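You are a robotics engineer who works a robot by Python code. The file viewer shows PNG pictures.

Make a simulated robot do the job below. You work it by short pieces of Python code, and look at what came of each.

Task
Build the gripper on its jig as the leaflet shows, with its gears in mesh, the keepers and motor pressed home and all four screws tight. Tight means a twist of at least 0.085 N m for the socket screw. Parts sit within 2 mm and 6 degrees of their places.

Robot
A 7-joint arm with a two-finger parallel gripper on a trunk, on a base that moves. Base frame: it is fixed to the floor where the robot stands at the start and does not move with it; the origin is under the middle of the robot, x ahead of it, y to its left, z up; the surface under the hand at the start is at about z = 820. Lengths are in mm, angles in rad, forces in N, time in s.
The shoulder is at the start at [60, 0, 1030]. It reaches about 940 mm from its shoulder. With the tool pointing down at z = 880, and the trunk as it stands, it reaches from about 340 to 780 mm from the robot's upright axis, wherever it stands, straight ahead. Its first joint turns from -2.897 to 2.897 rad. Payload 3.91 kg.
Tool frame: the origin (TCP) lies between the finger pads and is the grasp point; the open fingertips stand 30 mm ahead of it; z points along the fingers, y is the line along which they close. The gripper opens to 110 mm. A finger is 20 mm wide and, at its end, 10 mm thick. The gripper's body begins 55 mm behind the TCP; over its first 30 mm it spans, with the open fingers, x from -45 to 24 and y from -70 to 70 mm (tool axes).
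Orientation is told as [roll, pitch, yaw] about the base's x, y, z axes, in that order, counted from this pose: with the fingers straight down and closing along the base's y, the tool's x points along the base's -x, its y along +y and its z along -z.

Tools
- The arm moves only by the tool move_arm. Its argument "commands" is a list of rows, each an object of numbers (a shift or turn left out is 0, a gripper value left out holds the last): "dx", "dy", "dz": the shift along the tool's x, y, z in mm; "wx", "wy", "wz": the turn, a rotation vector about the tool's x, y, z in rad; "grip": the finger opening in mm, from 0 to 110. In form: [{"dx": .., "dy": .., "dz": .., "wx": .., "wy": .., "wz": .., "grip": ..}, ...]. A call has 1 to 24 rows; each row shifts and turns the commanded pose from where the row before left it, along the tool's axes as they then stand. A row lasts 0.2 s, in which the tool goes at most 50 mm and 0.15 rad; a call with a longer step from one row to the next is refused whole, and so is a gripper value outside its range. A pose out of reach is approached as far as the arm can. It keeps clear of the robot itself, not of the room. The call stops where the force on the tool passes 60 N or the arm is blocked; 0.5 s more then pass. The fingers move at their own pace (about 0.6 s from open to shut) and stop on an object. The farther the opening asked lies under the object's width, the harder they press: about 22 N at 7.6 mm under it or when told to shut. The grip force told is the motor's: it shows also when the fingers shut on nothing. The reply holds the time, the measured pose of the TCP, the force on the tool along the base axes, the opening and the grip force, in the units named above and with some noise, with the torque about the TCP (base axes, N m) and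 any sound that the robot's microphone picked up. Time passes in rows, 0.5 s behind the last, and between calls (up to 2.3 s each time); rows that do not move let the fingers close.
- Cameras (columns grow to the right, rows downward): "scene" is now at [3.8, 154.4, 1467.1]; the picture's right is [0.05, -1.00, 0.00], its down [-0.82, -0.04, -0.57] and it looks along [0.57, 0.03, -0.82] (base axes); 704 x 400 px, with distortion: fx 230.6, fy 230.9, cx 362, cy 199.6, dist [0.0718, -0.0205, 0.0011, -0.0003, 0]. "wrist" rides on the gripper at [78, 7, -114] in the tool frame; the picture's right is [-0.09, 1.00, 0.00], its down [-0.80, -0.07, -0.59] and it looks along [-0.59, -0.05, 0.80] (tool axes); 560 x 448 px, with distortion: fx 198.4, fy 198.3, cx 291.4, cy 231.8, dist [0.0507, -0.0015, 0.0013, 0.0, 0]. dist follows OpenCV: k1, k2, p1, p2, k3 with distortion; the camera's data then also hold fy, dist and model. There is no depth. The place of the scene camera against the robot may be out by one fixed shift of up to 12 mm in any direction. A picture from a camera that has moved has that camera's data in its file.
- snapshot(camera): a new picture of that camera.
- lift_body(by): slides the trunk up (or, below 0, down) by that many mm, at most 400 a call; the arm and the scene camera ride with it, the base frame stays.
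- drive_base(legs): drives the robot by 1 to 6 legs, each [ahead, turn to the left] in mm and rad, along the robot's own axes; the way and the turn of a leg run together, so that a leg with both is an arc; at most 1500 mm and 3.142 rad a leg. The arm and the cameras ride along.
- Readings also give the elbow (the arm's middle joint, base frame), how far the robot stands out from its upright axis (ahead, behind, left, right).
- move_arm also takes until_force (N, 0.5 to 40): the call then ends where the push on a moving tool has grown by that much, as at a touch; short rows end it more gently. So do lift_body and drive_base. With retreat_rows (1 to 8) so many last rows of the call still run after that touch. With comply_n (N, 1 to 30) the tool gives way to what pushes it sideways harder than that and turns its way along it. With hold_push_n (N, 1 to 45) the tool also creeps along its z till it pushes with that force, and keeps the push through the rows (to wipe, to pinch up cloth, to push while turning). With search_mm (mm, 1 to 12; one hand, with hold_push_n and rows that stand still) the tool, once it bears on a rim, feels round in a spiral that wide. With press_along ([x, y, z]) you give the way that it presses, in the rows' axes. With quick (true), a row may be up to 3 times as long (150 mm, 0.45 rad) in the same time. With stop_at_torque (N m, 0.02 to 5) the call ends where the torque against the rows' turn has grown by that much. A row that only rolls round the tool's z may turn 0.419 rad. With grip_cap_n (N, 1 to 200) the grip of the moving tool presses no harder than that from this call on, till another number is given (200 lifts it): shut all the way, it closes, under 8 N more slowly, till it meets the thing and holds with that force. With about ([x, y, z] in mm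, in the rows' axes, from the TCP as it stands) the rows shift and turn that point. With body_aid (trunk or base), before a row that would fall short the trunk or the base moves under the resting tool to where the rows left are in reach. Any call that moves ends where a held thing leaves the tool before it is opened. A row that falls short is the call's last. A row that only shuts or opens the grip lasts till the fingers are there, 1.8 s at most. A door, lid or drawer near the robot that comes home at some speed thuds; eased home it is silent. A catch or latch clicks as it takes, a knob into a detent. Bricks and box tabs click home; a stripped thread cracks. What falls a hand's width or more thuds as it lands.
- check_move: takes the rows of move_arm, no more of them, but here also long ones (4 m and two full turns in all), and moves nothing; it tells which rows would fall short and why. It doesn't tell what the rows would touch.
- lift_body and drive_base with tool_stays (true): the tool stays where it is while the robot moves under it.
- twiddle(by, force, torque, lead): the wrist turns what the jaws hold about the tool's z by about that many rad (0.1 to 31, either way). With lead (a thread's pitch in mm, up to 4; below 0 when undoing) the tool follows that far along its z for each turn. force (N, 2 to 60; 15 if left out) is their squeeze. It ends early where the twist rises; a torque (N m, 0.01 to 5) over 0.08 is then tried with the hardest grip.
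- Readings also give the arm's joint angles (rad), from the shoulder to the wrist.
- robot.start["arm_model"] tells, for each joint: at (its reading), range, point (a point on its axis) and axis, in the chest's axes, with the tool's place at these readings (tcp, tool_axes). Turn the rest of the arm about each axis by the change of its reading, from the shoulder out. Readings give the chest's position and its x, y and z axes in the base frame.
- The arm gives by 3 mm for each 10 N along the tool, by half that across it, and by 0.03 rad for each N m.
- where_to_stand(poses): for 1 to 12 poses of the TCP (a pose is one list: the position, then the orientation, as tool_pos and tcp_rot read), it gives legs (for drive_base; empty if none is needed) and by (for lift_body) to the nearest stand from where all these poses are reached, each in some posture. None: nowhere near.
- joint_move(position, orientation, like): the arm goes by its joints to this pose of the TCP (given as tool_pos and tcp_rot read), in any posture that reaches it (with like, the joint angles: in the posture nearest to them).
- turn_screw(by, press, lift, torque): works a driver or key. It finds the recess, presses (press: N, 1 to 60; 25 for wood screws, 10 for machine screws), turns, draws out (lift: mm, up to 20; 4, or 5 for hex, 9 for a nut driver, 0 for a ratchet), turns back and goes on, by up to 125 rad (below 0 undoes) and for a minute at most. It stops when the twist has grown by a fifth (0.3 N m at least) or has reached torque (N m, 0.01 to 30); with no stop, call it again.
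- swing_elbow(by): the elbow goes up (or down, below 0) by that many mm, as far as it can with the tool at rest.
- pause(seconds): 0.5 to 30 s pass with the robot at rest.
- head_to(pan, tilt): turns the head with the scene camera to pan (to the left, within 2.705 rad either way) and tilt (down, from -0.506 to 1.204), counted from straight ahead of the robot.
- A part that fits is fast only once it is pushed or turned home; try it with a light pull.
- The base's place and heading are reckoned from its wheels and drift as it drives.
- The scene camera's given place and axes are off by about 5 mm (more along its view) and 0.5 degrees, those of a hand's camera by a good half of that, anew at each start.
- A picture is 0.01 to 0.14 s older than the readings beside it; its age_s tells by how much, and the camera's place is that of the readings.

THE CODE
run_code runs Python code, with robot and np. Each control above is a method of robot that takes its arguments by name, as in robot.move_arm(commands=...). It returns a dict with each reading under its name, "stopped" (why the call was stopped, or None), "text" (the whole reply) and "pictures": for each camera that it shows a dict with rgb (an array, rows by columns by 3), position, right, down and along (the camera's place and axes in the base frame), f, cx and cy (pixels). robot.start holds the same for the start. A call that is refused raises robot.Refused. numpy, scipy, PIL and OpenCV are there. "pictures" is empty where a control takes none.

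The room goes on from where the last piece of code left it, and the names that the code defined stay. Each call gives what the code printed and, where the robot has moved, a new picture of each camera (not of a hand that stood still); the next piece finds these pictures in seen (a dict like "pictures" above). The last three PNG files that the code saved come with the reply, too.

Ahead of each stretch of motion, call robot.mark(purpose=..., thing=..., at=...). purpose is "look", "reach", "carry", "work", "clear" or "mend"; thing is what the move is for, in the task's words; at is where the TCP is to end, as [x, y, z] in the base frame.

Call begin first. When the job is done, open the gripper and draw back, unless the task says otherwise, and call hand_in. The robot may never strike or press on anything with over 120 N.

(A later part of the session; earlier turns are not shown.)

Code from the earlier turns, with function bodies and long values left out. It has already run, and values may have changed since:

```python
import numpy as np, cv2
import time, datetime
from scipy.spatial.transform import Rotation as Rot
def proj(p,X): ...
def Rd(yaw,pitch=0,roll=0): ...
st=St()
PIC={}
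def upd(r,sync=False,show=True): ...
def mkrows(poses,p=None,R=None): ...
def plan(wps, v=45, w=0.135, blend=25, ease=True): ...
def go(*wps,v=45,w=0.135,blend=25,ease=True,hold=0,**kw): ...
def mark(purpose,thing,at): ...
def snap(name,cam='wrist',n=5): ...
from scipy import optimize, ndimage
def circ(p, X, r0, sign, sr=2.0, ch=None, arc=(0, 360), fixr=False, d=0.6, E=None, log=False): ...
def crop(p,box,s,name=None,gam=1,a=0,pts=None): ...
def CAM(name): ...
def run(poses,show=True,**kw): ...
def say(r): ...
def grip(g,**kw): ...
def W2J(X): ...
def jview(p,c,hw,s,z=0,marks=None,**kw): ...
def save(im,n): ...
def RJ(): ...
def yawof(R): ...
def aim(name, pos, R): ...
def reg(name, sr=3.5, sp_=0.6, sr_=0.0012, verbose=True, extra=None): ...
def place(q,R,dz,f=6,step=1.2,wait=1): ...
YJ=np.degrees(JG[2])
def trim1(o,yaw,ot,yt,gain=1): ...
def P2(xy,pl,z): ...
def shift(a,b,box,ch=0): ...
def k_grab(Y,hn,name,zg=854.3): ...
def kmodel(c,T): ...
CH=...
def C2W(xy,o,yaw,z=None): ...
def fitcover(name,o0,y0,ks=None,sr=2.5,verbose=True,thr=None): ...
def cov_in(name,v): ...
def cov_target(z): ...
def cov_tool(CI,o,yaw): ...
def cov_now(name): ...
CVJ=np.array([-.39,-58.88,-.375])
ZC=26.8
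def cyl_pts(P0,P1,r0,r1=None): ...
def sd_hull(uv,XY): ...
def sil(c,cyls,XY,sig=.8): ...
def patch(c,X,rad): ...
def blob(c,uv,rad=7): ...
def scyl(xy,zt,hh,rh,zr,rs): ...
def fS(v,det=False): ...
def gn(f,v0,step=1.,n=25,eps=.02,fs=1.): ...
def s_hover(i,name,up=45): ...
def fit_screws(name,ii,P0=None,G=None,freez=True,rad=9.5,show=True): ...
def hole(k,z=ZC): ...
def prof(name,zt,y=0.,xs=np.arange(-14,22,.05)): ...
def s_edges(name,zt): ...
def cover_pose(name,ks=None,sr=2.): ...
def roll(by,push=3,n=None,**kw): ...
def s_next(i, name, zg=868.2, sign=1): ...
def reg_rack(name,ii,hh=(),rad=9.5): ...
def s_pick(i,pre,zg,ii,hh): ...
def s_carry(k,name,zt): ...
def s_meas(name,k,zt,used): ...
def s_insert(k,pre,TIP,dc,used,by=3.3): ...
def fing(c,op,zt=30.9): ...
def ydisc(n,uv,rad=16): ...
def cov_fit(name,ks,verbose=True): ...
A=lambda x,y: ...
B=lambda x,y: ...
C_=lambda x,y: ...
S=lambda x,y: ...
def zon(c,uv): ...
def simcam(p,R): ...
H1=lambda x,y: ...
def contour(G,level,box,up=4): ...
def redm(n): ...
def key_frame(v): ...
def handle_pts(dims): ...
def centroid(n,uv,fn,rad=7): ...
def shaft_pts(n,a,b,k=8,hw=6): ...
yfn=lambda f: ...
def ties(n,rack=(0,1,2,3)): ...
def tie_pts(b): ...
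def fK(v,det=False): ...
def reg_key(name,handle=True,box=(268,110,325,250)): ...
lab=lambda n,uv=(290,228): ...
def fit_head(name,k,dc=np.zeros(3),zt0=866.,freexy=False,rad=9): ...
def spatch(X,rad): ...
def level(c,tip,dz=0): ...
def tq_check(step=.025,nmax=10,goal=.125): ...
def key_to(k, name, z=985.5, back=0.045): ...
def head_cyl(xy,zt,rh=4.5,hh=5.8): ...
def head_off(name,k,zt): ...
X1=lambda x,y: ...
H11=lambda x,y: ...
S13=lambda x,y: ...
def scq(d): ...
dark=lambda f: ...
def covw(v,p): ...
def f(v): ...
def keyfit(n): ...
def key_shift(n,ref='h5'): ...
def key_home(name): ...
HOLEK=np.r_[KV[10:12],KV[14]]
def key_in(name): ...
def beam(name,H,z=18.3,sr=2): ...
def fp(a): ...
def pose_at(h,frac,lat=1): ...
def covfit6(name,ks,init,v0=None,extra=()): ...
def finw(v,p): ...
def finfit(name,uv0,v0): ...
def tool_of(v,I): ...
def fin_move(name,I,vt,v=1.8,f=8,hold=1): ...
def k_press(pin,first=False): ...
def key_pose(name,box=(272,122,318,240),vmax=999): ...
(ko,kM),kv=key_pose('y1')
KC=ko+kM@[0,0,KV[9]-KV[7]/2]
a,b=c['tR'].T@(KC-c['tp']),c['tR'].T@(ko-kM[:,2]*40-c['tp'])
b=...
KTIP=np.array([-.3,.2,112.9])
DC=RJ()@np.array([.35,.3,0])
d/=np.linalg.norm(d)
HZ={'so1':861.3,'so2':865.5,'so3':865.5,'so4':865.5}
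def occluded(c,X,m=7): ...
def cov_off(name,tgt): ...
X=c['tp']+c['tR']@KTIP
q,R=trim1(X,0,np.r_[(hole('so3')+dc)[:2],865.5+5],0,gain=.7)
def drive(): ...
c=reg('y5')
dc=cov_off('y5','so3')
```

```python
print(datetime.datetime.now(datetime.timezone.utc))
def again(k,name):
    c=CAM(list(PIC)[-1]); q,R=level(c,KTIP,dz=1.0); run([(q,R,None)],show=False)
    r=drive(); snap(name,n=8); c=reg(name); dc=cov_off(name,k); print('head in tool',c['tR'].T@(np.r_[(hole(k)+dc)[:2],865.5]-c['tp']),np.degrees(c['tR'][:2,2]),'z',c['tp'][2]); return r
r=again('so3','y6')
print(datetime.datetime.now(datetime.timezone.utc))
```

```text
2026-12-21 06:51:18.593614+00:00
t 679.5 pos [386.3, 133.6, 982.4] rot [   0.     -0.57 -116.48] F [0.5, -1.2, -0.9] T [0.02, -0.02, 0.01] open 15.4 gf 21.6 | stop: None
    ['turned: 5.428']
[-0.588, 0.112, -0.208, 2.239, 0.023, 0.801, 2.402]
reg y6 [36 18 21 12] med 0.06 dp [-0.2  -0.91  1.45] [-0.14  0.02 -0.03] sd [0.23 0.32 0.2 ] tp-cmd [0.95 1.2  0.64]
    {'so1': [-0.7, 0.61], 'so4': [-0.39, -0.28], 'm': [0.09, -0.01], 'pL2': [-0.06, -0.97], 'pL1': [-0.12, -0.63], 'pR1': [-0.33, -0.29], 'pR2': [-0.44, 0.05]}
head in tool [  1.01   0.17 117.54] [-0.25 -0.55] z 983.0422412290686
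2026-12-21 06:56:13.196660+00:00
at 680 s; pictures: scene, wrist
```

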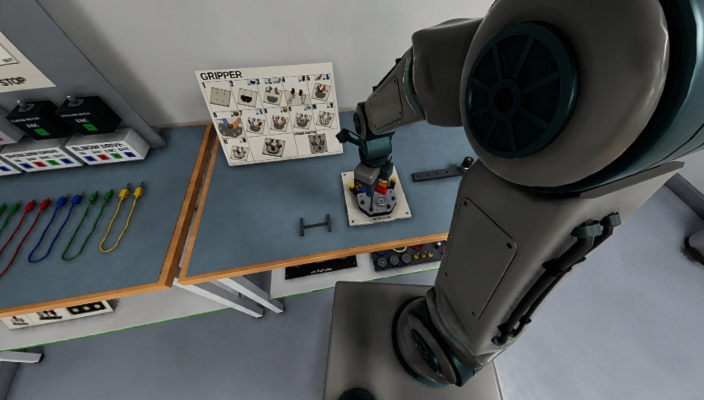

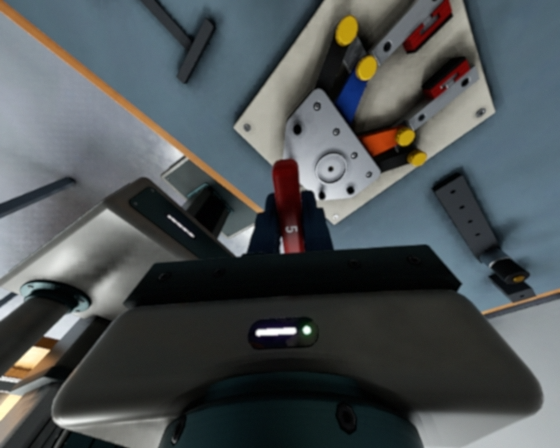

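```python
def rollrows(by,step=.41,ease=True):
    n=int(np.ceil(abs(by)/step)); w=np.ones(n+1 if ease and n>2 else n)
    if ease and n>2: w[0]=w[-1]=.5
    return [{'wz':float(x)} for x in w*by/w.sum()]
def spin(by,step=.41,ease=True,show=True,**kw):
    rows=rollrows(by,step,ease); done=0
    for i in range(0,len(rows),24):
        y0=st.r['tcp_rot'][2]; ch=rows[i:i+24]; p0=st.p.copy(); R0_=st.R.copy(); tot=sum(x['wz'] for x in ch)
        r=robot.move_arm(commands=ch,**kw); upd(r,show=False)
        if r['stopped']:
            k=int(r['stopped'].split('row ')[1].split(':')[0].split()[0]) if 'row ' in r['stopped'] else len(ch)
            est=sum(x['wz'] for x in ch[:k]); d=-(r['tcp_rot'][2]-y0); done+=d+2*np.pi*np.round((est-d)/(2*np.pi)); break
        done+=tot; st.R=R0_@Rot.from_rotvec([0,0,tot]).as_matrix(); st.p=p0
        if 'hold_push_n' in kw: st.p=np.r_[p0[:2],st.mp[2]]
    if show: say(r); print('   turned %.2f'%done,r['joint angles'],[l for l in r['text'].split('\n') if 'allow' in l])
    return r,done
c=CAM('y6'); q,R=level(c,KTIP,dz=0); run([(q,R,None)],show=False)
mark('work','screw',np.r_[st.p[:2],973.])
r,_=spin(-5*np.pi/3-.03)
snap('y7',n=8); c=reg('y7'); dc=cov_off('y7','so3'); X=c['tp']+c['tR']@KTIP; trim1(X,0,np.r_[(hole('so3')+dc)[:2],864.2],0); print(np.degrees(c['tR'][:2,2]))
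```

```text
t 683.5 pos [386.6, 132.8, 982.3] rot [  -0.23   -0.11 -174.58] F [-0.9, 0.0, -1.0] T [-0.02, -0.01, 0.06] open 15.4 gf 22.3 | stop: None
   turned -5.27 [-0.147, 0.11, 0.25, 2.246, -0.033, 0.789, -2.815] ["joints allow a turn about the tool's z of: [5.934, -0.175]"]
reg y7 [21  0 28 25] med 0.05 dp [-0.42 -0.53  0.29] [-0.02  0.02 -0.02] sd [0.23 0.23 0.16] tp-cmd [ 2.41  0.4  -0.56]
    {'so1': [-0.55, 0.55], 'so2': [-0.21, 0.24], 'so4': [-0.24, -0.33], 'm': [0.11, -0.28], 'pL2': [0.13, -1.03], 'pL1': [0.12, -0.77], 'pR1': [0.02, -0.42], 'pR2': [-0.12, -0.01]}
   off (jig axes) [1.26 0.05 4.75] yaw 0.00
[-0.11  0.17]
at 683 s; pictures: scene, wrist
```

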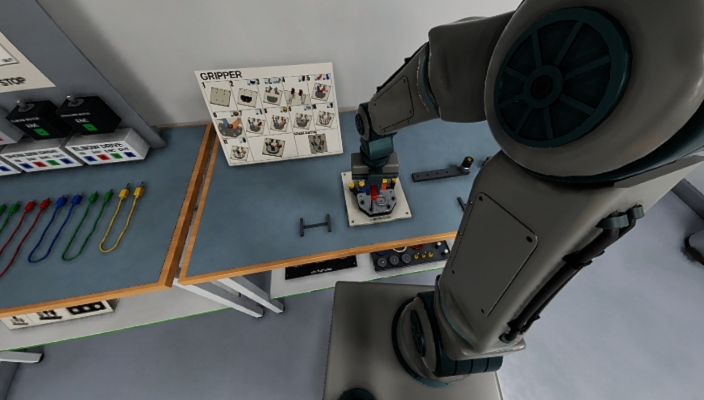

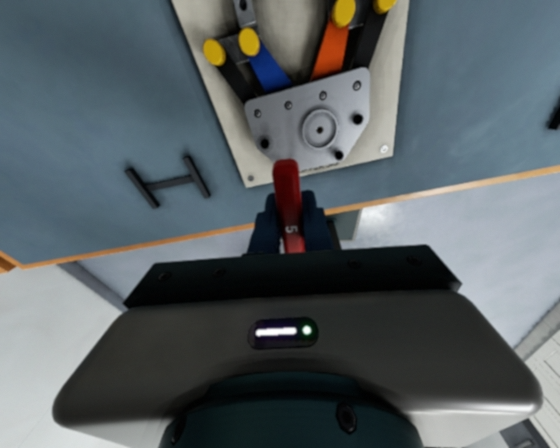

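```python
def screw_at(name,tgt):
    c=CAM(name); A_=[];D=[]
    for k in HZ:
        if k==tgt or occluded(c,hole(k)+[0,0,6]): continue
        v=head_off(name,k,HZ[k]); D.append(RJ()[:2,:2].T@v[:2]); A_.append(CH[k])
    for k in ('m','pL2','pL1','pR1','pR2'):
        X=P2(CH[k],CVJ,ZC)+DC
        if occluded(c,X,5): continue
        Y,r_,s_=circ(c,X,3.6 if k[0]=='p' else 3.15,1,sr=1.5)
        if s_>2.8: D.append((RJ().T@(Y-X))[:2]); A_.append(CH[k])
    A_=np.array(A_,float); D=np.array(D); mv=lambda v,a:v[:2]+v[2]/100*np.c_[-a[:,1],a[:,0]]
    v=gn(lambda v:np.r_[(mv(v,A_)-D).ravel()/.25,(v[2]-.5)/.5],[0,0,0.]); d=mv(v,np.array([CH[tgt]],float))[0]
    print('    cover off',v.round(2),'n',len(D),'rms',np.sqrt(np.mean((mv(v,A_)-D)**2)).round(2)); return hole(tgt)+DC+RJ()@np.r_[d,0]
KTIP=np.array([.4,.1,112.9]); ZSEAT=970.7
S_=screw_at('y7','so3'); X=c['tp']+c['tR']@KTIP; q,R=trim1(X,0,np.r_[S_[:2],X[2]-1.5],0,gain=.8)
r=place(q,R,12,f=3,step=1.3,wait=1)
snap('y8',n=8); c=reg('y8'); S_=screw_at('y8','so3'); print('head in tool',c['tR'].T@(np.r_[S_[:2],864]-c['tp']),'above tight seat',c['tp'][2]-ZSEAT)
```

```text
cover off [ 0.04 -0.3   0.53] n 8 rms 0.32
   off (jig axes) [1.02 0.9  1.5 ] yaw 0.00
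t 685.6 pos [385.1, 132.8, 976.8] rot [  -0.17   -0.06 -174.81] F [0.2, -1.0, -0.6] T [-0.05, 0.02, -0.01] open 15.4 gf 22.4 | stop: stopped in row 8: the force on the tool changed by as much as was asked; the commanded pose now lies on the row's line, as far along as the tool got
reg y8 [20  0 28 25] med 0.05 dp [-0.16 -0.98 -0.27] [-0.03  0.02 -0.02] sd [0.22 0.24 0.15] tp-cmd [ 0.62 -0.17  0.08]
    cover off [ 0.06 -0.32  0.57] n 8 rms 0.3
head in tool [  1.84  -0.63 112.88] above tight seat 6.182071058531847
at 686 s; pictures: scene, wrist
```

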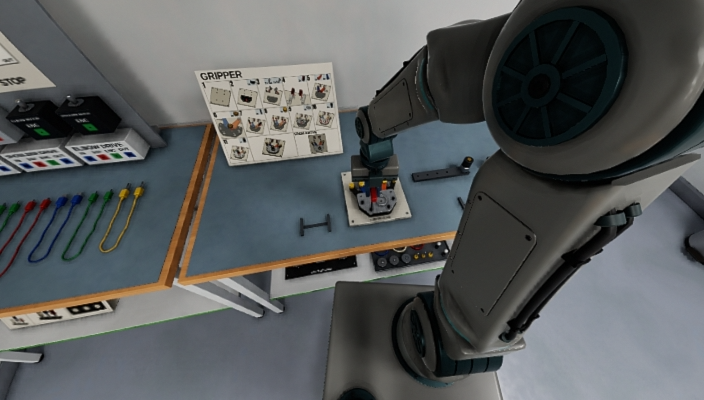

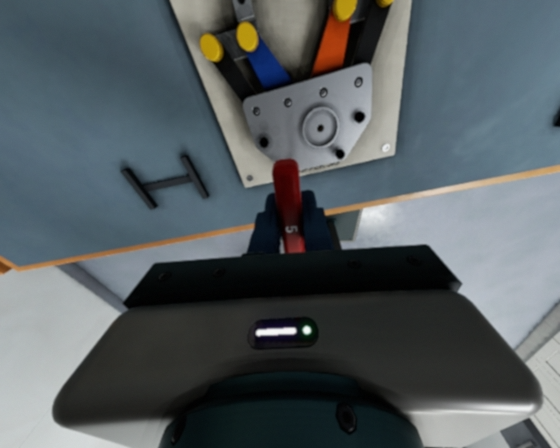

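```python
X=c['tp']+c['tR']@KTIP; q,R=trim1(X,0,np.r_[S_[:2],X[2]+.4],0,gain=.8)
run([(q,R,None)],show=False)
snap('y9',n=8); c=reg('y9'); S_=screw_at('y9','so3'); print('head in tool',c['tR'].T@(np.r_[S_[:2],864]-c['tp']))
def feel(mm=2.5,push=5):
    r=robot.move_arm(commands=[{},{}],hold_push_n=push,search_mm=mm); upd(r,sync=True,show=False); say(r); return r
r=feel()
snap('y10',n=8); c=reg('y10'); S_=screw_at('y10','so3'); print('head in tool',c['tR'].T@(np.r_[S_[:2],864]-c['tp']),'above tight seat',c['tp'][2]-ZSEAT)
```

```text
off (jig axes) [ 0.53 -1.52 -0.4 ] yaw 0.00
reg y9 [21  0 28 25] med 0.04 dp [ 0.44 -0.53  0.28] [-0.01 -0.02  0.06] sd [0.22 0.22 0.15] tp-cmd [ 1.99  0.09 -0.61]
    cover off [ 0.14 -0.14  0.56] n 8 rms 0.3
head in tool [ -0.07   0.27 112.59]
t 703.0 pos [387.7, 132.9, 974.4] rot [  -0.74    0.23 -175.67] F [0.4, 2.2, 3.4] T [0.15, -0.1, -0.01] open 15.4 gf 22.2 | stop: None
    ['mean force: [0.01, 0.03, 4.21]', 'the tool went since the first touch: [1.4, -1.6, -2.0]']
reg y10 [21  0 29 25] med 0.05 dp [ 0.24 -0.76  0.89] [-0.02  0.   -0.  ] sd [0.21 0.23 0.15] tp-cmd [ 0.77 -0.65 -0.55]
    cover off [-0.08 -0.35  0.64] n 8 rms 0.31
head in tool [ -1.8   -0.63 109.86] above tight seat 3.149965778380192
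at 703 s; pictures: scene, wrist
```

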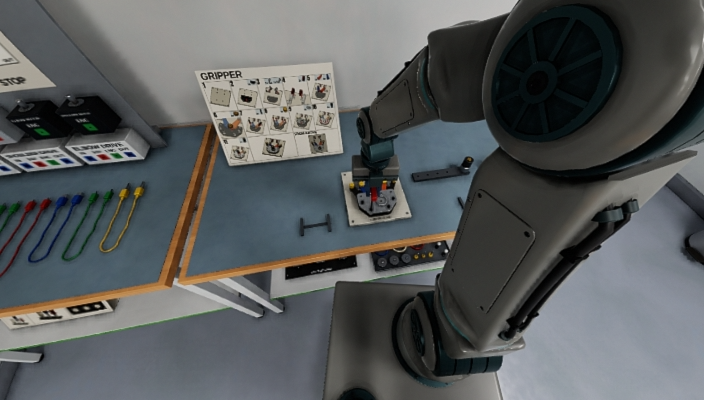

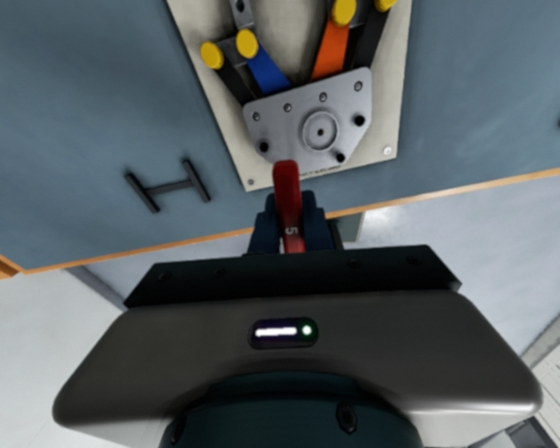

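```python
print(key_shift('y10','y7'),key_shift('y8','y7'),key_shift('y9','y7'))
r,dn=spin(5.6,step=.35,hold_push_n=4,about=[-1.0,-.3,110.],stop_at_torque=.1)
snap('y11',n=8); c=reg('y11'); S_=screw_at('y11','so3'); print('head in tool',c['tR'].T@(np.r_[S_[:2],864]-c['tp']),'above tight seat',c['tp'][2]-ZSEAT)
```

```text
(array([-0.03,  0.77, -0.06]), array([0.66, 1.2 ])) (array([ 0.01, -0.18, -0.15]), array([-0.02,  0.04])) (array([ 0.02, -0.17, -0.16]), array([0.02, 0.04]))
t 706.9 pos [387.7, 134.2, 969.0] rot [  -0.23    0.   -135.79] F [-0.3, -0.2, 3.3] T [0.03, -0.02, 0.04] open 15.4 gf 21.9 | stop: None
   turned 5.60 [-0.606, 0.136, -0.232, 2.257, 0.047, 0.756, 2.71] ["joints allow a turn about the tool's z of: [0.349, -5.76]"]
reg y11 [36  0 21 21] med 0.05 dp [-0.39 -0.52  0.07] [-0.03  0.02 -0.06] sd [0.23 0.21 0.18] tp-cmd [0.76 1.75 1.43]
    cover off [ 0.11 -0.45  1.42] n 7 rms 0.31
head in tool [ -1.69  -0.29 106.44] above tight seat -0.2653266093775528
at 707 s; pictures: scene, wrist
```

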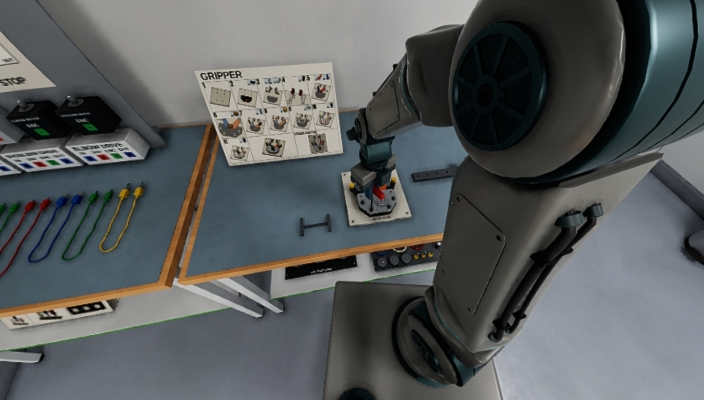

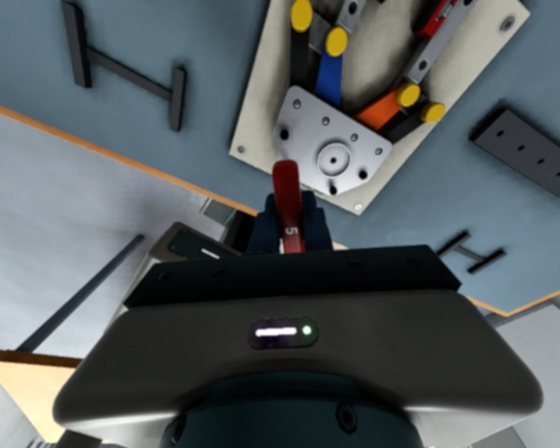

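```python
def lbl(n):
    c=CAM(n); f=PIC[n]['f32']; G=f[...,1]-ndimage.gaussian_filter(f[...,1],5); return G
def lshift(n,ref):
    A_=lbl(ref); B_=ndimage.spline_filter(lbl(n)); yy,xx=np.mgrid[219:237,284:300]; T=A_[yy,xx]
    f=lambda p:(ndimage.map_coordinates(B_,[yy+p[1],xx+p[0]],prefilter=False)*p[2]+p[3]+p[4]*(yy-228)-T).ravel()
    best=min(([0,b,1,0,0] for b in np.arange(-3,6,.5)),key=lambda p:(f(p)**2).sum()); return optimize.least_squares(f,best,loss='soft_l1',f_scale=8).x[:2].round(2)
for n in ('h4','h10','y3','y4','y5','y6','y7','y9','y10','y11'): print(n,lshift(n,'y7'),key_shift(n,'y7')[0])
c=CAM('y11')
for nm,P in (('label',np.array([0,0,-5.5])),('near end',np.array([41.,0,11.]))):
    f=lambda d:proj(c,c['tp']+c['tR']@(P+d)); print(nm,'px per mm x',(f([1,0,0])-f([0,0,0])).round(2),'z',(f([0,0,1])-f([0,0,0])).round(2))
save(np.hstack([crop(PIC[n],(262,150,322,255),7,gam=.6,a=.5) for n in ('y6','y7','y10','y11')]),'/tmp/b.png')
```

```text
h4 [ 0.08 -1.8 ] [ 0.03 -2.73  0.71]
h10 [ 0.01 -1.38] [-0.48 -1.83  0.22]
y3 [ 0.18 -0.4 ] [ 0.14 -1.39  0.76]
y4 [ 0.12 -0.47] [-0.23 -0.62  0.49]
y5 [ 0.09 -0.15] [-0.48  0.04 -0.25]
y6 [ 0.11 -0.05] [-0.48  0.1  -0.23]
y7 [0. 0.] [ 0.02 -0.14 -0.14]
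y9 [0.01 0.01] [ 0.02 -0.17 -0.16]
y10 [0.04 1.53] [-0.03  0.77 -0.06]
y11 [0.19 1.56] [-0.47  1.06 -0.14]
label px per mm x [-0.13 -1.21] z [ 0.   -0.86]
near end px per mm x [-0.18 -1.7 ] z [ 0.04 -0.49]
at 707 s; pictures: b.png
```

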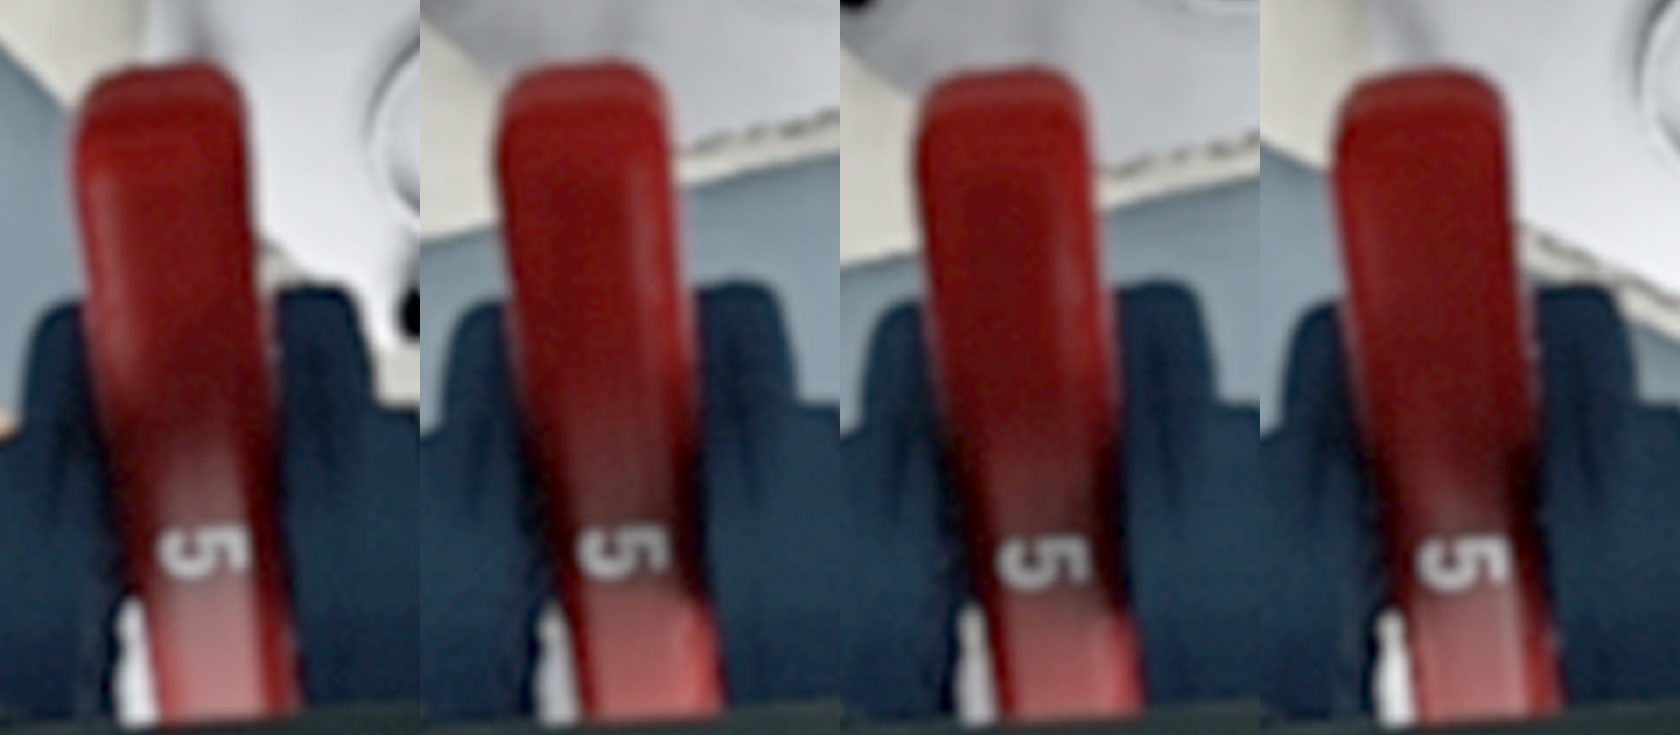

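```python
def zseat(name): return 972.26-(lshift(name,'y7')[1]+1.38)/.86
def cover_ok(name):
    c=CAM(name); S_=screw_at(name,'so3'); return S_
def draw_out(name,back=.05,up=7.5,unload=1.):
    R1=st.R@Rot.from_rotvec([0,0,-back]).as_matrix(); p=st.p+[0,0,unload]
    r=run([(p,R1,None)]*2,show=False); print('eased',r['ft_force'],r['ft_torque'])
    r=run([(p+[0,0,z],R1,None) for z in np.linspace(up/4,up,4)]+[(p+[0,0,up],R1,None)]*2,until_force=2.2)
    snap(name,n=8); c=reg(name); return r,c
r,c=draw_out('y12')
S_=screw_at('y12','so3'); print('head in tool',c['tR'].T@(np.r_[S_[:2],863]-c['tp']),'above tight seat',c['tp'][2]-zseat('y12'))
```

```text
eased [-0.1, 1.3, 0.2] [0.14, -0.01, -0.01]
t 708.9 pos [388.5, 132.7, 978.3] rot [  -0.11    0.11 -132.41] F [1.0, 0.2, -1.2] T [-0.05, 0.02, 0.0] open 15.4 gf 22.2 | stop: None
    ['mean force: [0.18, -0.1, -0.55]']
reg y12 [36  5 21 20] med 0.03 dp [-0.79 -0.43  0.64] [-0.03  0.   -0.05] sd [0.23 0.21 0.17] tp-cmd [1.13 0.45 0.89]
    cover off [ 0.12 -0.33  1.24] n 7 rms 0.33
head in tool [ -0.89  -1.11 115.4 ] above tight seat 9.527277304684276
at 709 s; pictures: scene, wrist
```

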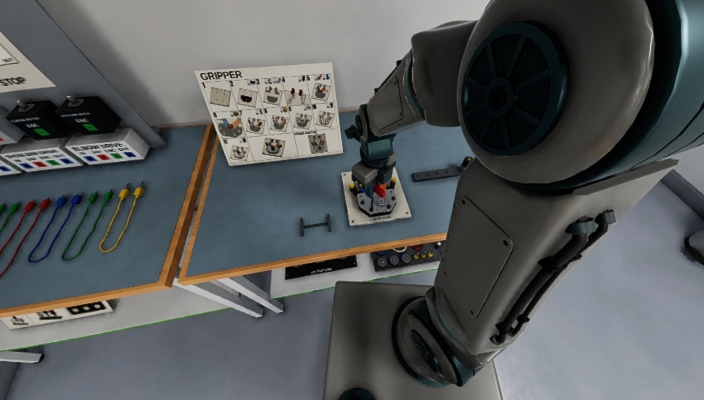

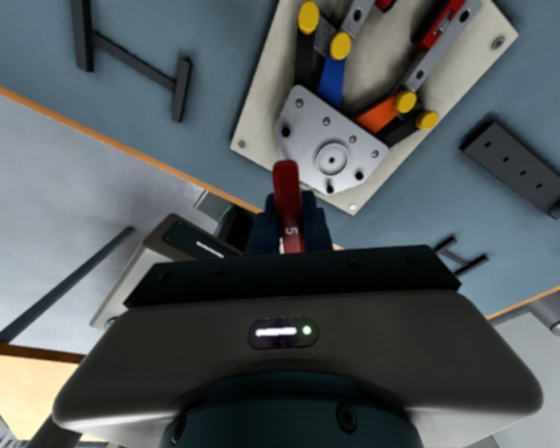

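```python
KTIP=np.array([-1.5,-.3,111.1])
def wind_back(k,name,gap_top,by=-5*np.pi/3+.02):
    # roll back about the tip, coming down to just above the head in the last rows
    c=CAM(list(PIC)[-1]); rows=rollrows(by); r=robot.move_arm(commands=rows); upd(r,show=False); st.R=st.R@Rot.from_rotvec([0,0,by]).as_matrix()
    snap(name,n=8); c=reg(name,verbose=False); S_=screw_at(name,k); X=c['tp']+c['tR']@KTIP
    q,R=trim1(X,0,np.r_[S_[:2],gap_top+.9],0,gain=.9); run([(q,R,None)]*2,show=False)
    return aim_check(k,name+'b')
def aim_check(k,name):
    snap(name,n=8); c=reg(name,verbose=False); S_=screw_at(name,k); X=c['tp']+c['tR']@KTIP; e=(X-S_)[:2]
    print('   tip off',(RJ()[:2,:2].T@e).round(2),'tip z',X[2].round(2),'above tight seat',(c['tp'][2]-zseat(name)).round(2),'F',st.r['ft_force']); return c,S_,e
c,S_,e=wind_back('so3','y13',862.9)
```

```text
cover off [ 0.25 -0.53  1.04] n 8 rms 0.3
   off (jig axes) [-0.12 -0.41  2.25] yaw 0.00
    cover off [ 0.24 -0.45  0.94] n 8 rms 0.32
   tip off [ 0.69 -0.38] tip z 864.77 above tight seat 7.08 F [-0.3, 0.0, -0.2]
at 713 s; pictures: scene, wrist
```

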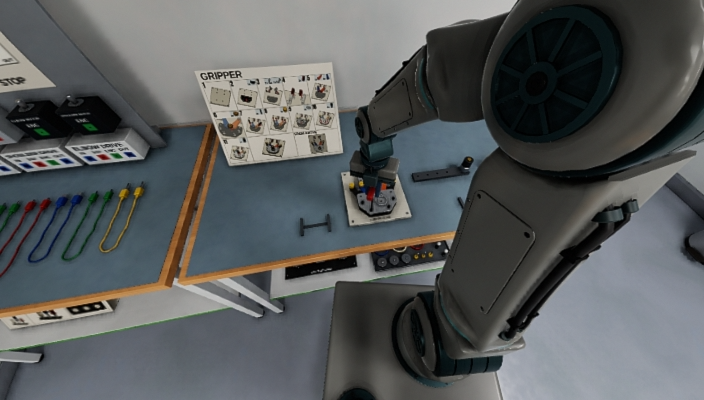

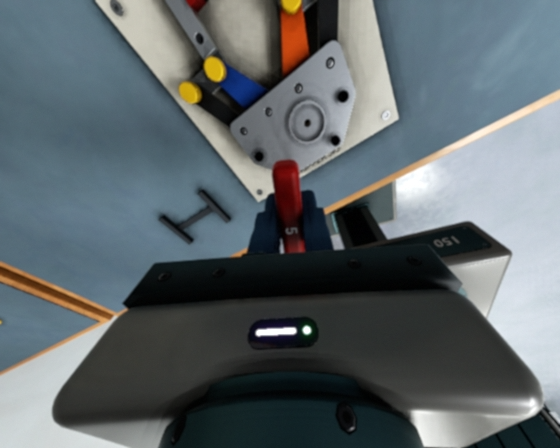

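```python
def engage(k,name,e,gain=.7,push=4):
    d=st.R.T@np.r_[-e*gain,0]; ab=[float(KTIP[0]),float(KTIP[1]),108.]
    rows=[{'dx':float(d[0]),'dy':float(d[1])},{},{},{'wz':-.06},{'wz':.06},{'wz':.06},{'wz':.04},{'wz':-.05},{}]
    r=robot.move_arm(commands=rows,hold_push_n=push,about=ab); p0=st.p.copy(); upd(r,show=False); say(r)
    st.R=st.R@Rot.from_rotvec([0,0,.05]).as_matrix(); st.p=np.r_[p0[:2]-e*gain,st.mp[2]]
    return aim_check(k,name)
c,S_,e=engage('so3','y14',e)
```

```text
t 714.9 pos [387.9, 133.0, 969.7] rot [  0.06   0.06 163.46] F [-0.1, -0.9, 3.2] T [-0.01, 0.01, -0.01] open 15.4 gf 21.9 | stop: None
    cover off [ 0.27 -0.41  0.99] n 8 rms 0.31
   tip off [-0.1   0.07] tip z 859.31 above tight seat 1.65 F [-0.1, -0.9, 3.2]
at 715 s; pictures: scene, wrist
```

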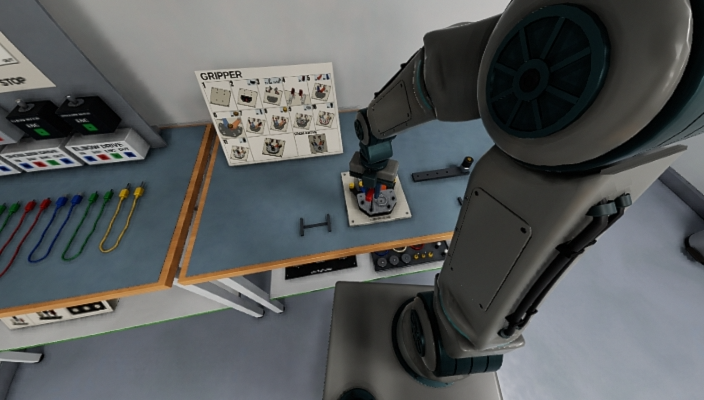

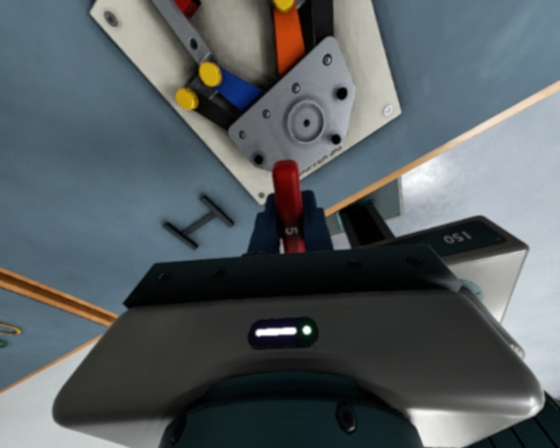

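```python
AB=lambda:[float(KTIP[0]),float(KTIP[1]),108.]
print([l for l in st.r['text'].split('\n') if 'allow' in l])
def stroke(k,name,fast,slow,thr=.085,sstep=.1):
    rows=(rollrows(fast,.38,ease=False) if fast>0 else [])+(rollrows(slow,sstep,ease=False) if slow>0 else []); done=0
    if fast>0: rows=[{'wz':rows[0]['wz']*.4},{'wz':rows[0]['wz']*.6}]+rows[1:]
    for i in range(0,len(rows),24):
        y0=st.r['tcp_rot'][2]; ch=rows[i:i+24]; p0=st.p.copy(); R0_=st.R.copy(); tot=sum(x['wz'] for x in ch); X=p0+R0_@AB()
        r=robot.move_arm(commands=ch,hold_push_n=4,about=AB(),stop_at_torque=thr); upd(r,show=False)
        if r['stopped']:
            import re; m=re.search(r'row (\d+)',r['stopped']); est=sum(x['wz'] for x in ch[:int(m.group(1))]) if m else tot; d=-(r['tcp_rot'][2]-y0); done+=d+2*np.pi*np.round((est-d)/(2*np.pi)); break
        done+=tot; st.R=R0_@Rot.from_rotvec([0,0,tot]).as_matrix(); st.p=np.r_[(X-st.R@AB())[:2],st.mp[2]]
    say(r); print('   turned %.2f'%done,r['joint angles']); aim_check(k,name); return r,done
r,dn=stroke('so3','y15',2.2,3.05,sstep=.12)
```

```text
["joints allow a turn about the tool's z of: [5.585, -0.698]"]
t 722.4 pos [388.5, 134.9, 970.1] rot [   0.34    0.06 -137.57] F [-0.6, -0.3, 3.4] T [-0.06, -0.01, 0.0] open 15.4 gf 22.0 | stop: None
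   turned 5.25 [-0.611, 0.136, -0.232, 2.258, 0.04, 0.747, 2.751]
    cover off [ 0.08 -0.42  1.25] n 7 rms 0.31
   tip off [-0.39  0.4 ] tip z 858.47 above tight seat 0.66 F [-0.6, -0.3, 3.4]
at 722 s; pictures: scene, wrist
```

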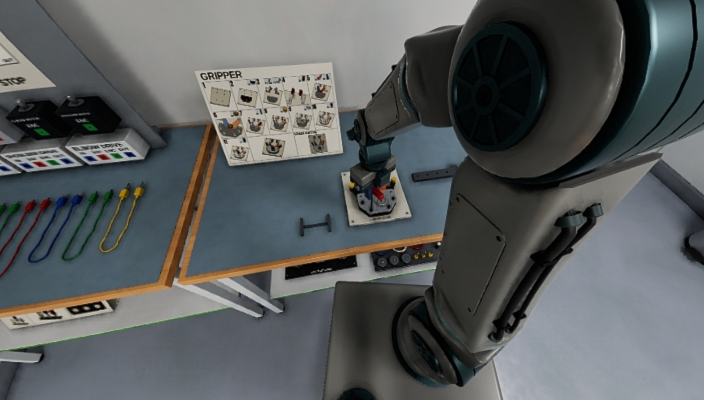

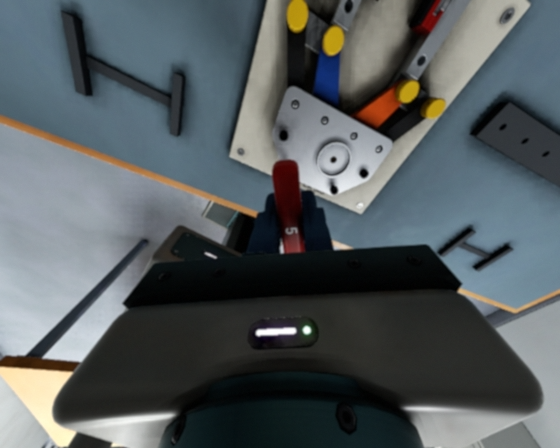

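```python
def rewind(k,pre):
    gap=CAM(list(PIC)[-1])['tp'][2]-zseat(list(PIC)[-1])
    r,c=draw_out(pre+'a',up=6.5)
    S_=screw_at(pre+'a',k); off=np.linalg.norm((S_-hole(k)-DC)[:2]); h=c['tp'][2]-zseat(pre+'a')-gap
    fz=[float(x) for x in r['text'].split('mean force: [')[1].split(']')[0].split(',')][2] if 'mean force' in r['text'] else r['ft_force'][2]
    if r['stopped'] or off>1.3 or h<4.6 or fz<-1.5: print('CHECK',off,h,fz); return None
    c,S_,e=wind_back(k,pre+'c',861.3+gap)
    if np.linalg.norm(e)>1.8: print('AIM',e); return None
    c,S_,e=engage(k,pre+'e',e); g2=c['tp'][2]-zseat(pre+'e')
    print('gap before',gap,'now',g2); return g2 if g2<gap+1.0 else None
g=rewind('so3','y16')
```

```text
eased [-0.4, 0.6, -1.0] [-0.05, -0.03, -0.02]
t 724.5 pos [388.9, 135.2, 975.0] rot [  -0.17    0.06 -134.42] F [-0.1, -0.7, -0.1] T [-0.01, 0.0, -0.02] open 15.4 gf 21.6 | stop: None
    ['mean force: [-0.19, 0.17, -0.62]']
reg y16a [36  3 22 21] med 0.05 dp [0.3  0.23 0.48] [-0.02  0.02  0.07] sd [0.23 0.2  0.17] tp-cmd [ 1.27  0.35 -1.99]
    cover off [ 0.07 -0.45  1.33] n 7 rms 0.31
    cover off [ 0.27 -0.43  1.06] n 8 rms 0.28
   off (jig axes) [-1.19  0.92  1.91] yaw 0.00
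    cover off [ 0.18 -0.51  1.03] n 8 rms 0.32
   tip off [-0.21  0.93] tip z 863.15 above tight seat 5.4 F [0.4, 0.1, -0.5]
t 730.5 pos [387.7, 132.6, 969.3] rot [  0.11  -0.17 161.52] F [0.6, 0.1, 3.0] T [0.01, -0.06, 0.01] open 15.4 gf 22.2 | stop: None
    cover off [ 0.27 -0.37  1.01] n 8 rms 0.27
   tip off [0.13 0.29] tip z 858.61 above tight seat 0.88 F [0.6, 0.1, 3.0]
gap before 0.6592587370223555 now 0.8849524487325198
at 730 s; pictures: scene, wrist
```

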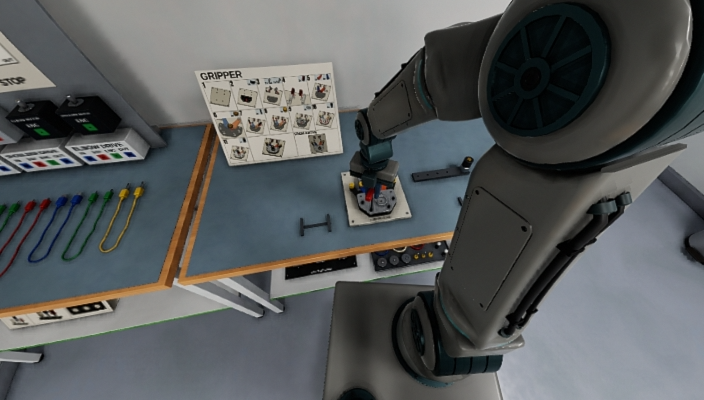

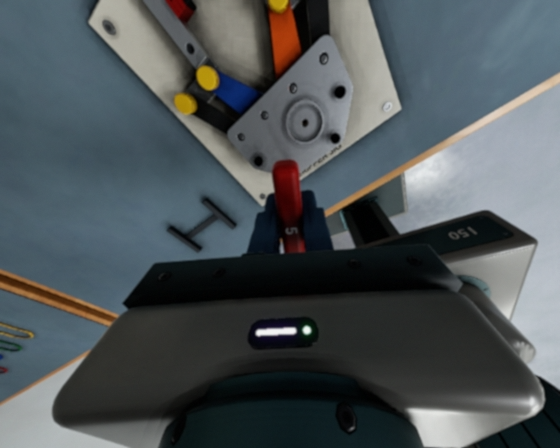

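```python
r,dn=stroke('so3','y17',0,5.2,sstep=.09)
```

```text
t 739.1 pos [385.0, 134.1, 969.2] rot [ 0.06 -0.17 -2.06] F [-0.2, 0.8, -0.3] T [0.0, 0.01, 0.01] open 15.4 gf 22.0 | stop: stopped in row 9: the torque grew by the amount asked; the commanded pose is now the measured one
   turned 2.86 [-0.377, 0.127, 0.014, 2.267, -0.002, 0.744, 0.428]
    cover off [-0.34 -0.38  0.5 ] n 1 rms 0.0
   tip off [ 0.03 -0.4 ] tip z 857.78 above tight seat -0.01 F [-0.2, 0.8, -0.3]
at 739 s; pictures: scene, wrist
```

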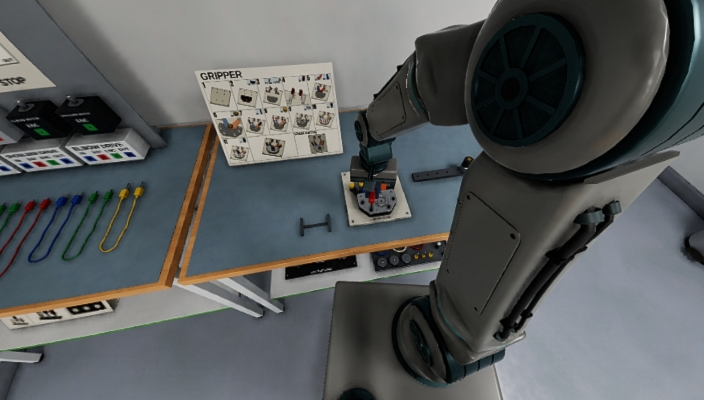

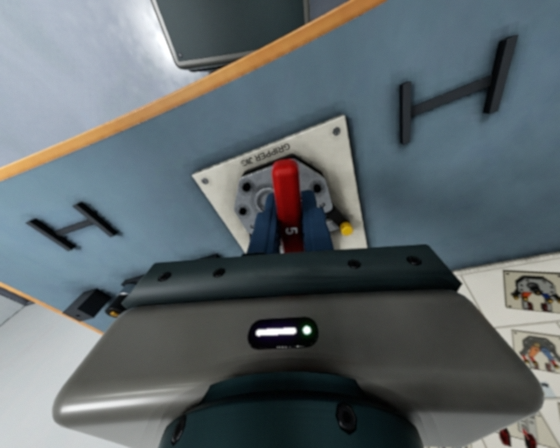

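```python
def tq_check(step=.025,nmax=14,goal=.135):
    out=[]
    for i in range(nmax):
        r=robot.move_arm(commands=[{'wz':step}],about=AB()); upd(r,show=False); st.R=st.R@Rot.from_rotvec([0,0,step]).as_matrix()
        t=r['ft_torque'][2]
        if t>=goal-.02: r2=robot.pause(seconds=.5); upd(r2,show=False); t=(t+r2['ft_torque'][2])/2
        out.append(t); print(i,'yaw %.2f'%np.degrees(r['tcp_rot'][2]),r['ft_torque'],'->',round(t,3),r['ft_force'],[l for l in r['text'].split('\n') if 'heard' in l],r['stopped'])
        if r['stopped'] or t>=goal: break
    return out
o=tq_check()
```

```text
0 yaw -3.21 [0.05, -0.03, 0.08] -> 0.08 [1.2, 0.3, -3.0] [] None
1 yaw -4.58 [-0.04, 0.06, 0.09] -> 0.09 [0.3, 0.3, 0.7] [] None
2 yaw -5.84 [-0.02, 0.07, 0.15] -> 0.125 [-0.6, -1.1, 0.1] [] None
3 yaw -7.62 [0.1, 0.07, 0.11] -> 0.11 [0.9, 1.6, 0.1] [] None
4 yaw -9.11 [0.03, -0.08, 0.11] -> 0.11 [2.6, 0.4, 0.2] [] None
5 yaw -10.54 [0.0, -0.09, 0.12] -> 0.11 [2.2, 0.3, 0.3] [] None
6 yaw -11.57 [-0.01, -0.05, 0.12] -> 0.12 [2.3, -0.1, -1.7] [] None
7 yaw -13.06 [0.08, -0.13, 0.14] -> 0.13 [2.2, 0.3, -2.4] [] None
8 yaw -14.78 [0.03, -0.13, 0.11] -> 0.11 [1.0, 0.2, -3.3] [] None
9 yaw -15.99 [0.0, 0.03, 0.14] -> 0.135 [-0.3, 0.8, -0.3] [] None
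at 746 s; pictures: scene, wrist
```

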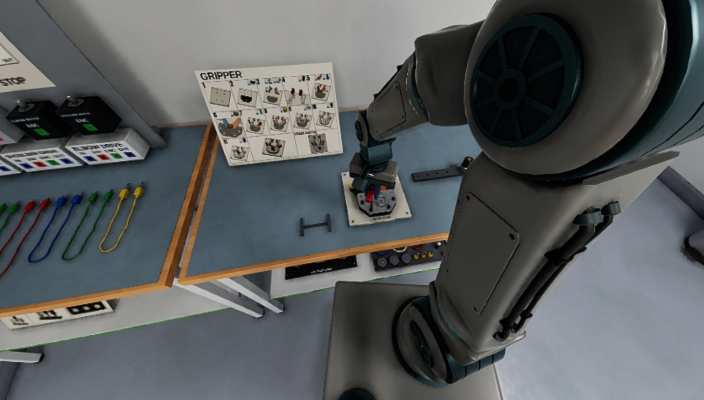

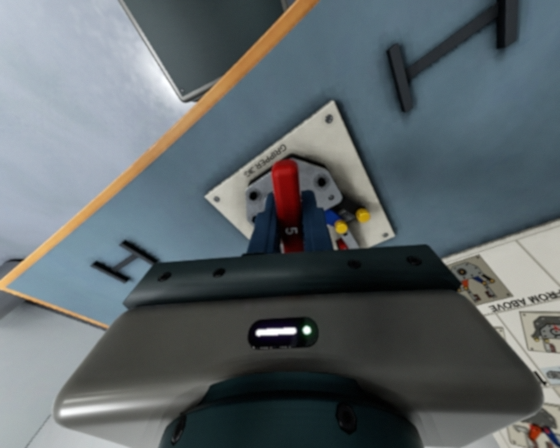

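```python
def twist(by,n=3):
    r=robot.move_arm(commands=rollrows(by,.07,ease=False),about=AB(),hold_push_n=2); upd(r,show=False); st.R=st.R@Rot.from_rotvec([0,0,by]).as_matrix(); st.p=np.r_[st.p[:2],st.mp[2]]
    T=[r['ft_torque'][2]]; h=[l for l in r['text'].split('\n') if 'heard' in l]
    for i in range(n-1): r=robot.pause(seconds=.5); upd(r,show=False); T.append(r['ft_torque'][2])
    print('twist',T,np.mean(T).round(3),h,r['ft_force']); return np.mean(T)
TQ={'so1':.16}; TQ['so3']=twist(.21)
HZ['so3']=861.3
r,c=draw_out('y18',back=.085,up=8,unload=.6)
print(c['tp'][2]-zseat('y18'))
save(jview(c,(0,10),(95,110),5,z=26.8,gam=.6,a=.7,marks=[([*W2J(P2(CH[k],CVJ,ZC)+DC)],3.6) for k in CH]),'/tmp/a.png')
```

```text
twist [0.17, 0.15, 0.17] 0.163 [] [0.3, -0.3, 3.2]
eased [1.3, 0.1, -0.7] [0.01, -0.04, 0.02]
t 749.9 pos [385.7, 134.1, 978.6] rot [  0.23  -0.34 -23.43] F [1.5, 0.2, 0.0] T [0.02, -0.02, -0.01] open 15.4 gf 21.6 | stop: None
    ['mean force: [-0.11, 0.11, -0.86]']
reg y18 [11  8 36  0] med 0.03 dp [ 0.51  0.2  -0.32] [ 0.03 -0.03 -0.02] sd [0.46 0.25 0.26] tp-cmd [ 0.05  0.2  -0.02]
8.693845642843712
at 750 s; pictures: scene, wrist, a.png
```

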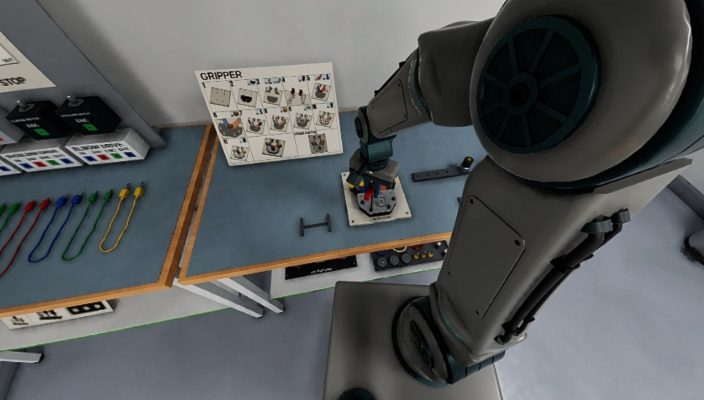

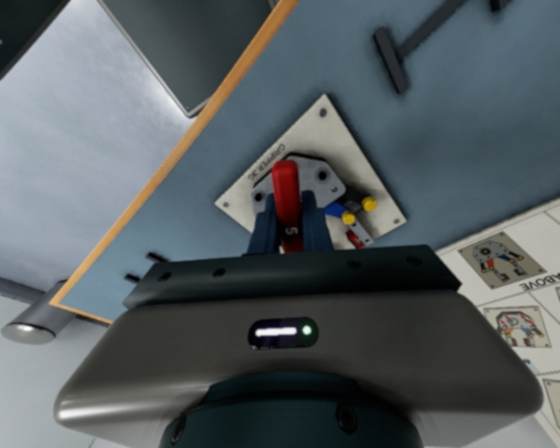

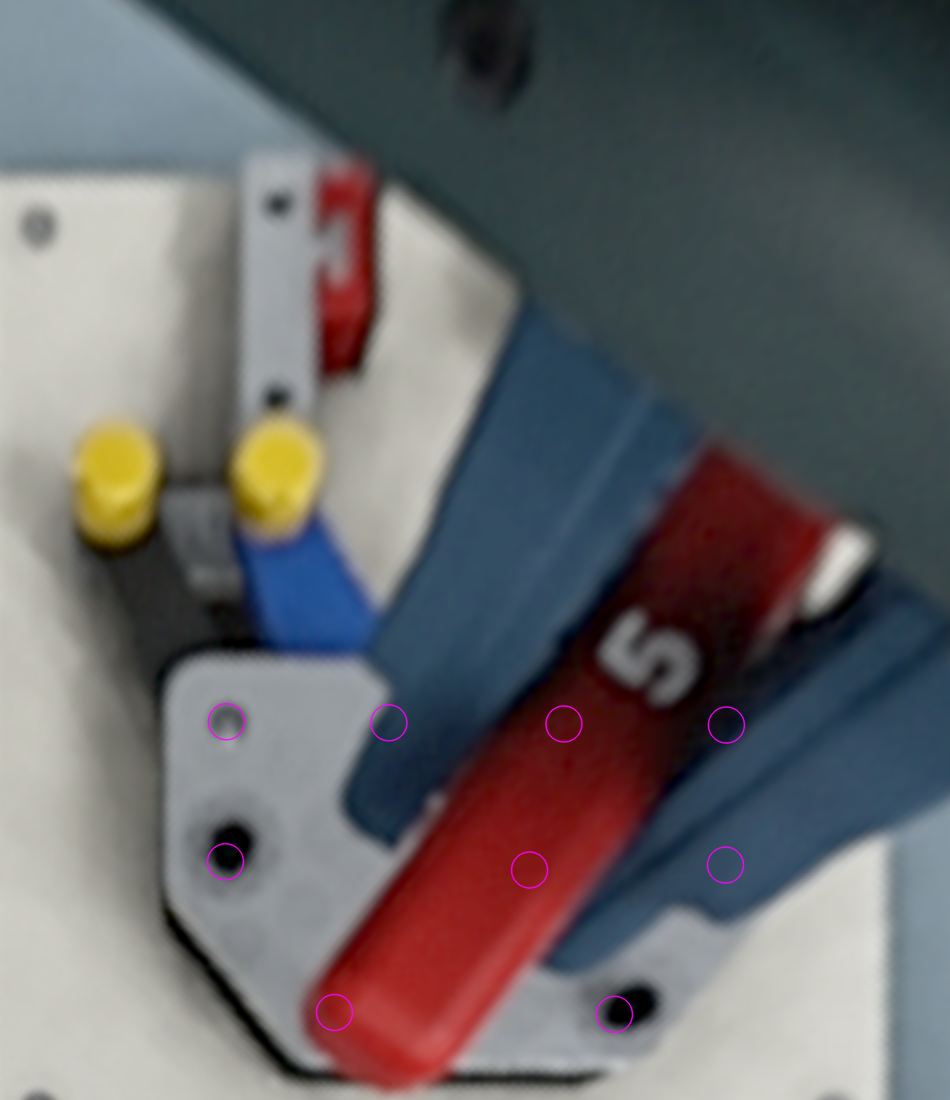

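```python
def key_over(k,name,yaw=168.,ztop=865.5):
    c=CAM(list(PIC)[-1]); y0=yawof(st.R); tot=np.radians(yaw-y0); off=np.array([1.6,.2,-.3]); R=Rd(yaw)
    q=np.r_[(hole(k)+DC)[:2],ztop+6+KTIP[2]]-R@(KTIP*[1,1,0])-off; mark('carry','hex key',q)
    Rm=Rd(y0+np.degrees(min(tot,.62))); ps=plan([(np.r_[st.p[:2],q[2]+2],None),(q,Rm)],v=22,w=.145,blend=5)
    rows=mkrows(ps)+rollrows(-(tot-min(tot,.62)))+[{}]
    r=robot.move_arm(commands=rows); upd(r,show=False); say(r); st.p=q; st.R=R
    print([l for l in r['text'].split('\n') if 'allow' in l],r['joint angles'])
    snap(name,n=8); c=reg(name,verbose=False); S_=screw_at(name,k); X=c['tp']+c['tR']@KTIP
    q,R=trim1(X,0,np.r_[S_[:2],ztop+1.2],0,gain=.9); run([((q+st.p)/2,R,None),(q,R,None),(q,R,None)],show=False)
    return aim_check(k,name+'b')
c,S_,e=key_over('so2','z1',168.)
```

```text
t 753.1 pos [402.1, 78.9, 982.0] rot [  0.17  -0.06 168.05] F [-0.2, -0.4, 0.1] T [-0.01, 0.0, -0.01] open 15.4 gf 21.8 | stop: None
["joints allow a turn about the tool's z of: [5.76, -0.349]"] [-0.059, 0.101, 0.178, 2.255, -0.026, 0.789, -2.677]
    cover off [ 0.4  -0.57 -0.5 ] n 7 rms 0.27
   off (jig axes) [-0.17  1.04  4.11] yaw 0.00
    cover off [ 0.32 -0.4  -0.48] n 7 rms 0.24
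   tip off [ 0.48 -1.39] tip z 866.9 above tight seat 9.26 F [-0.5, 0.6, -0.2]
at 754 s; pictures: scene, wrist
```

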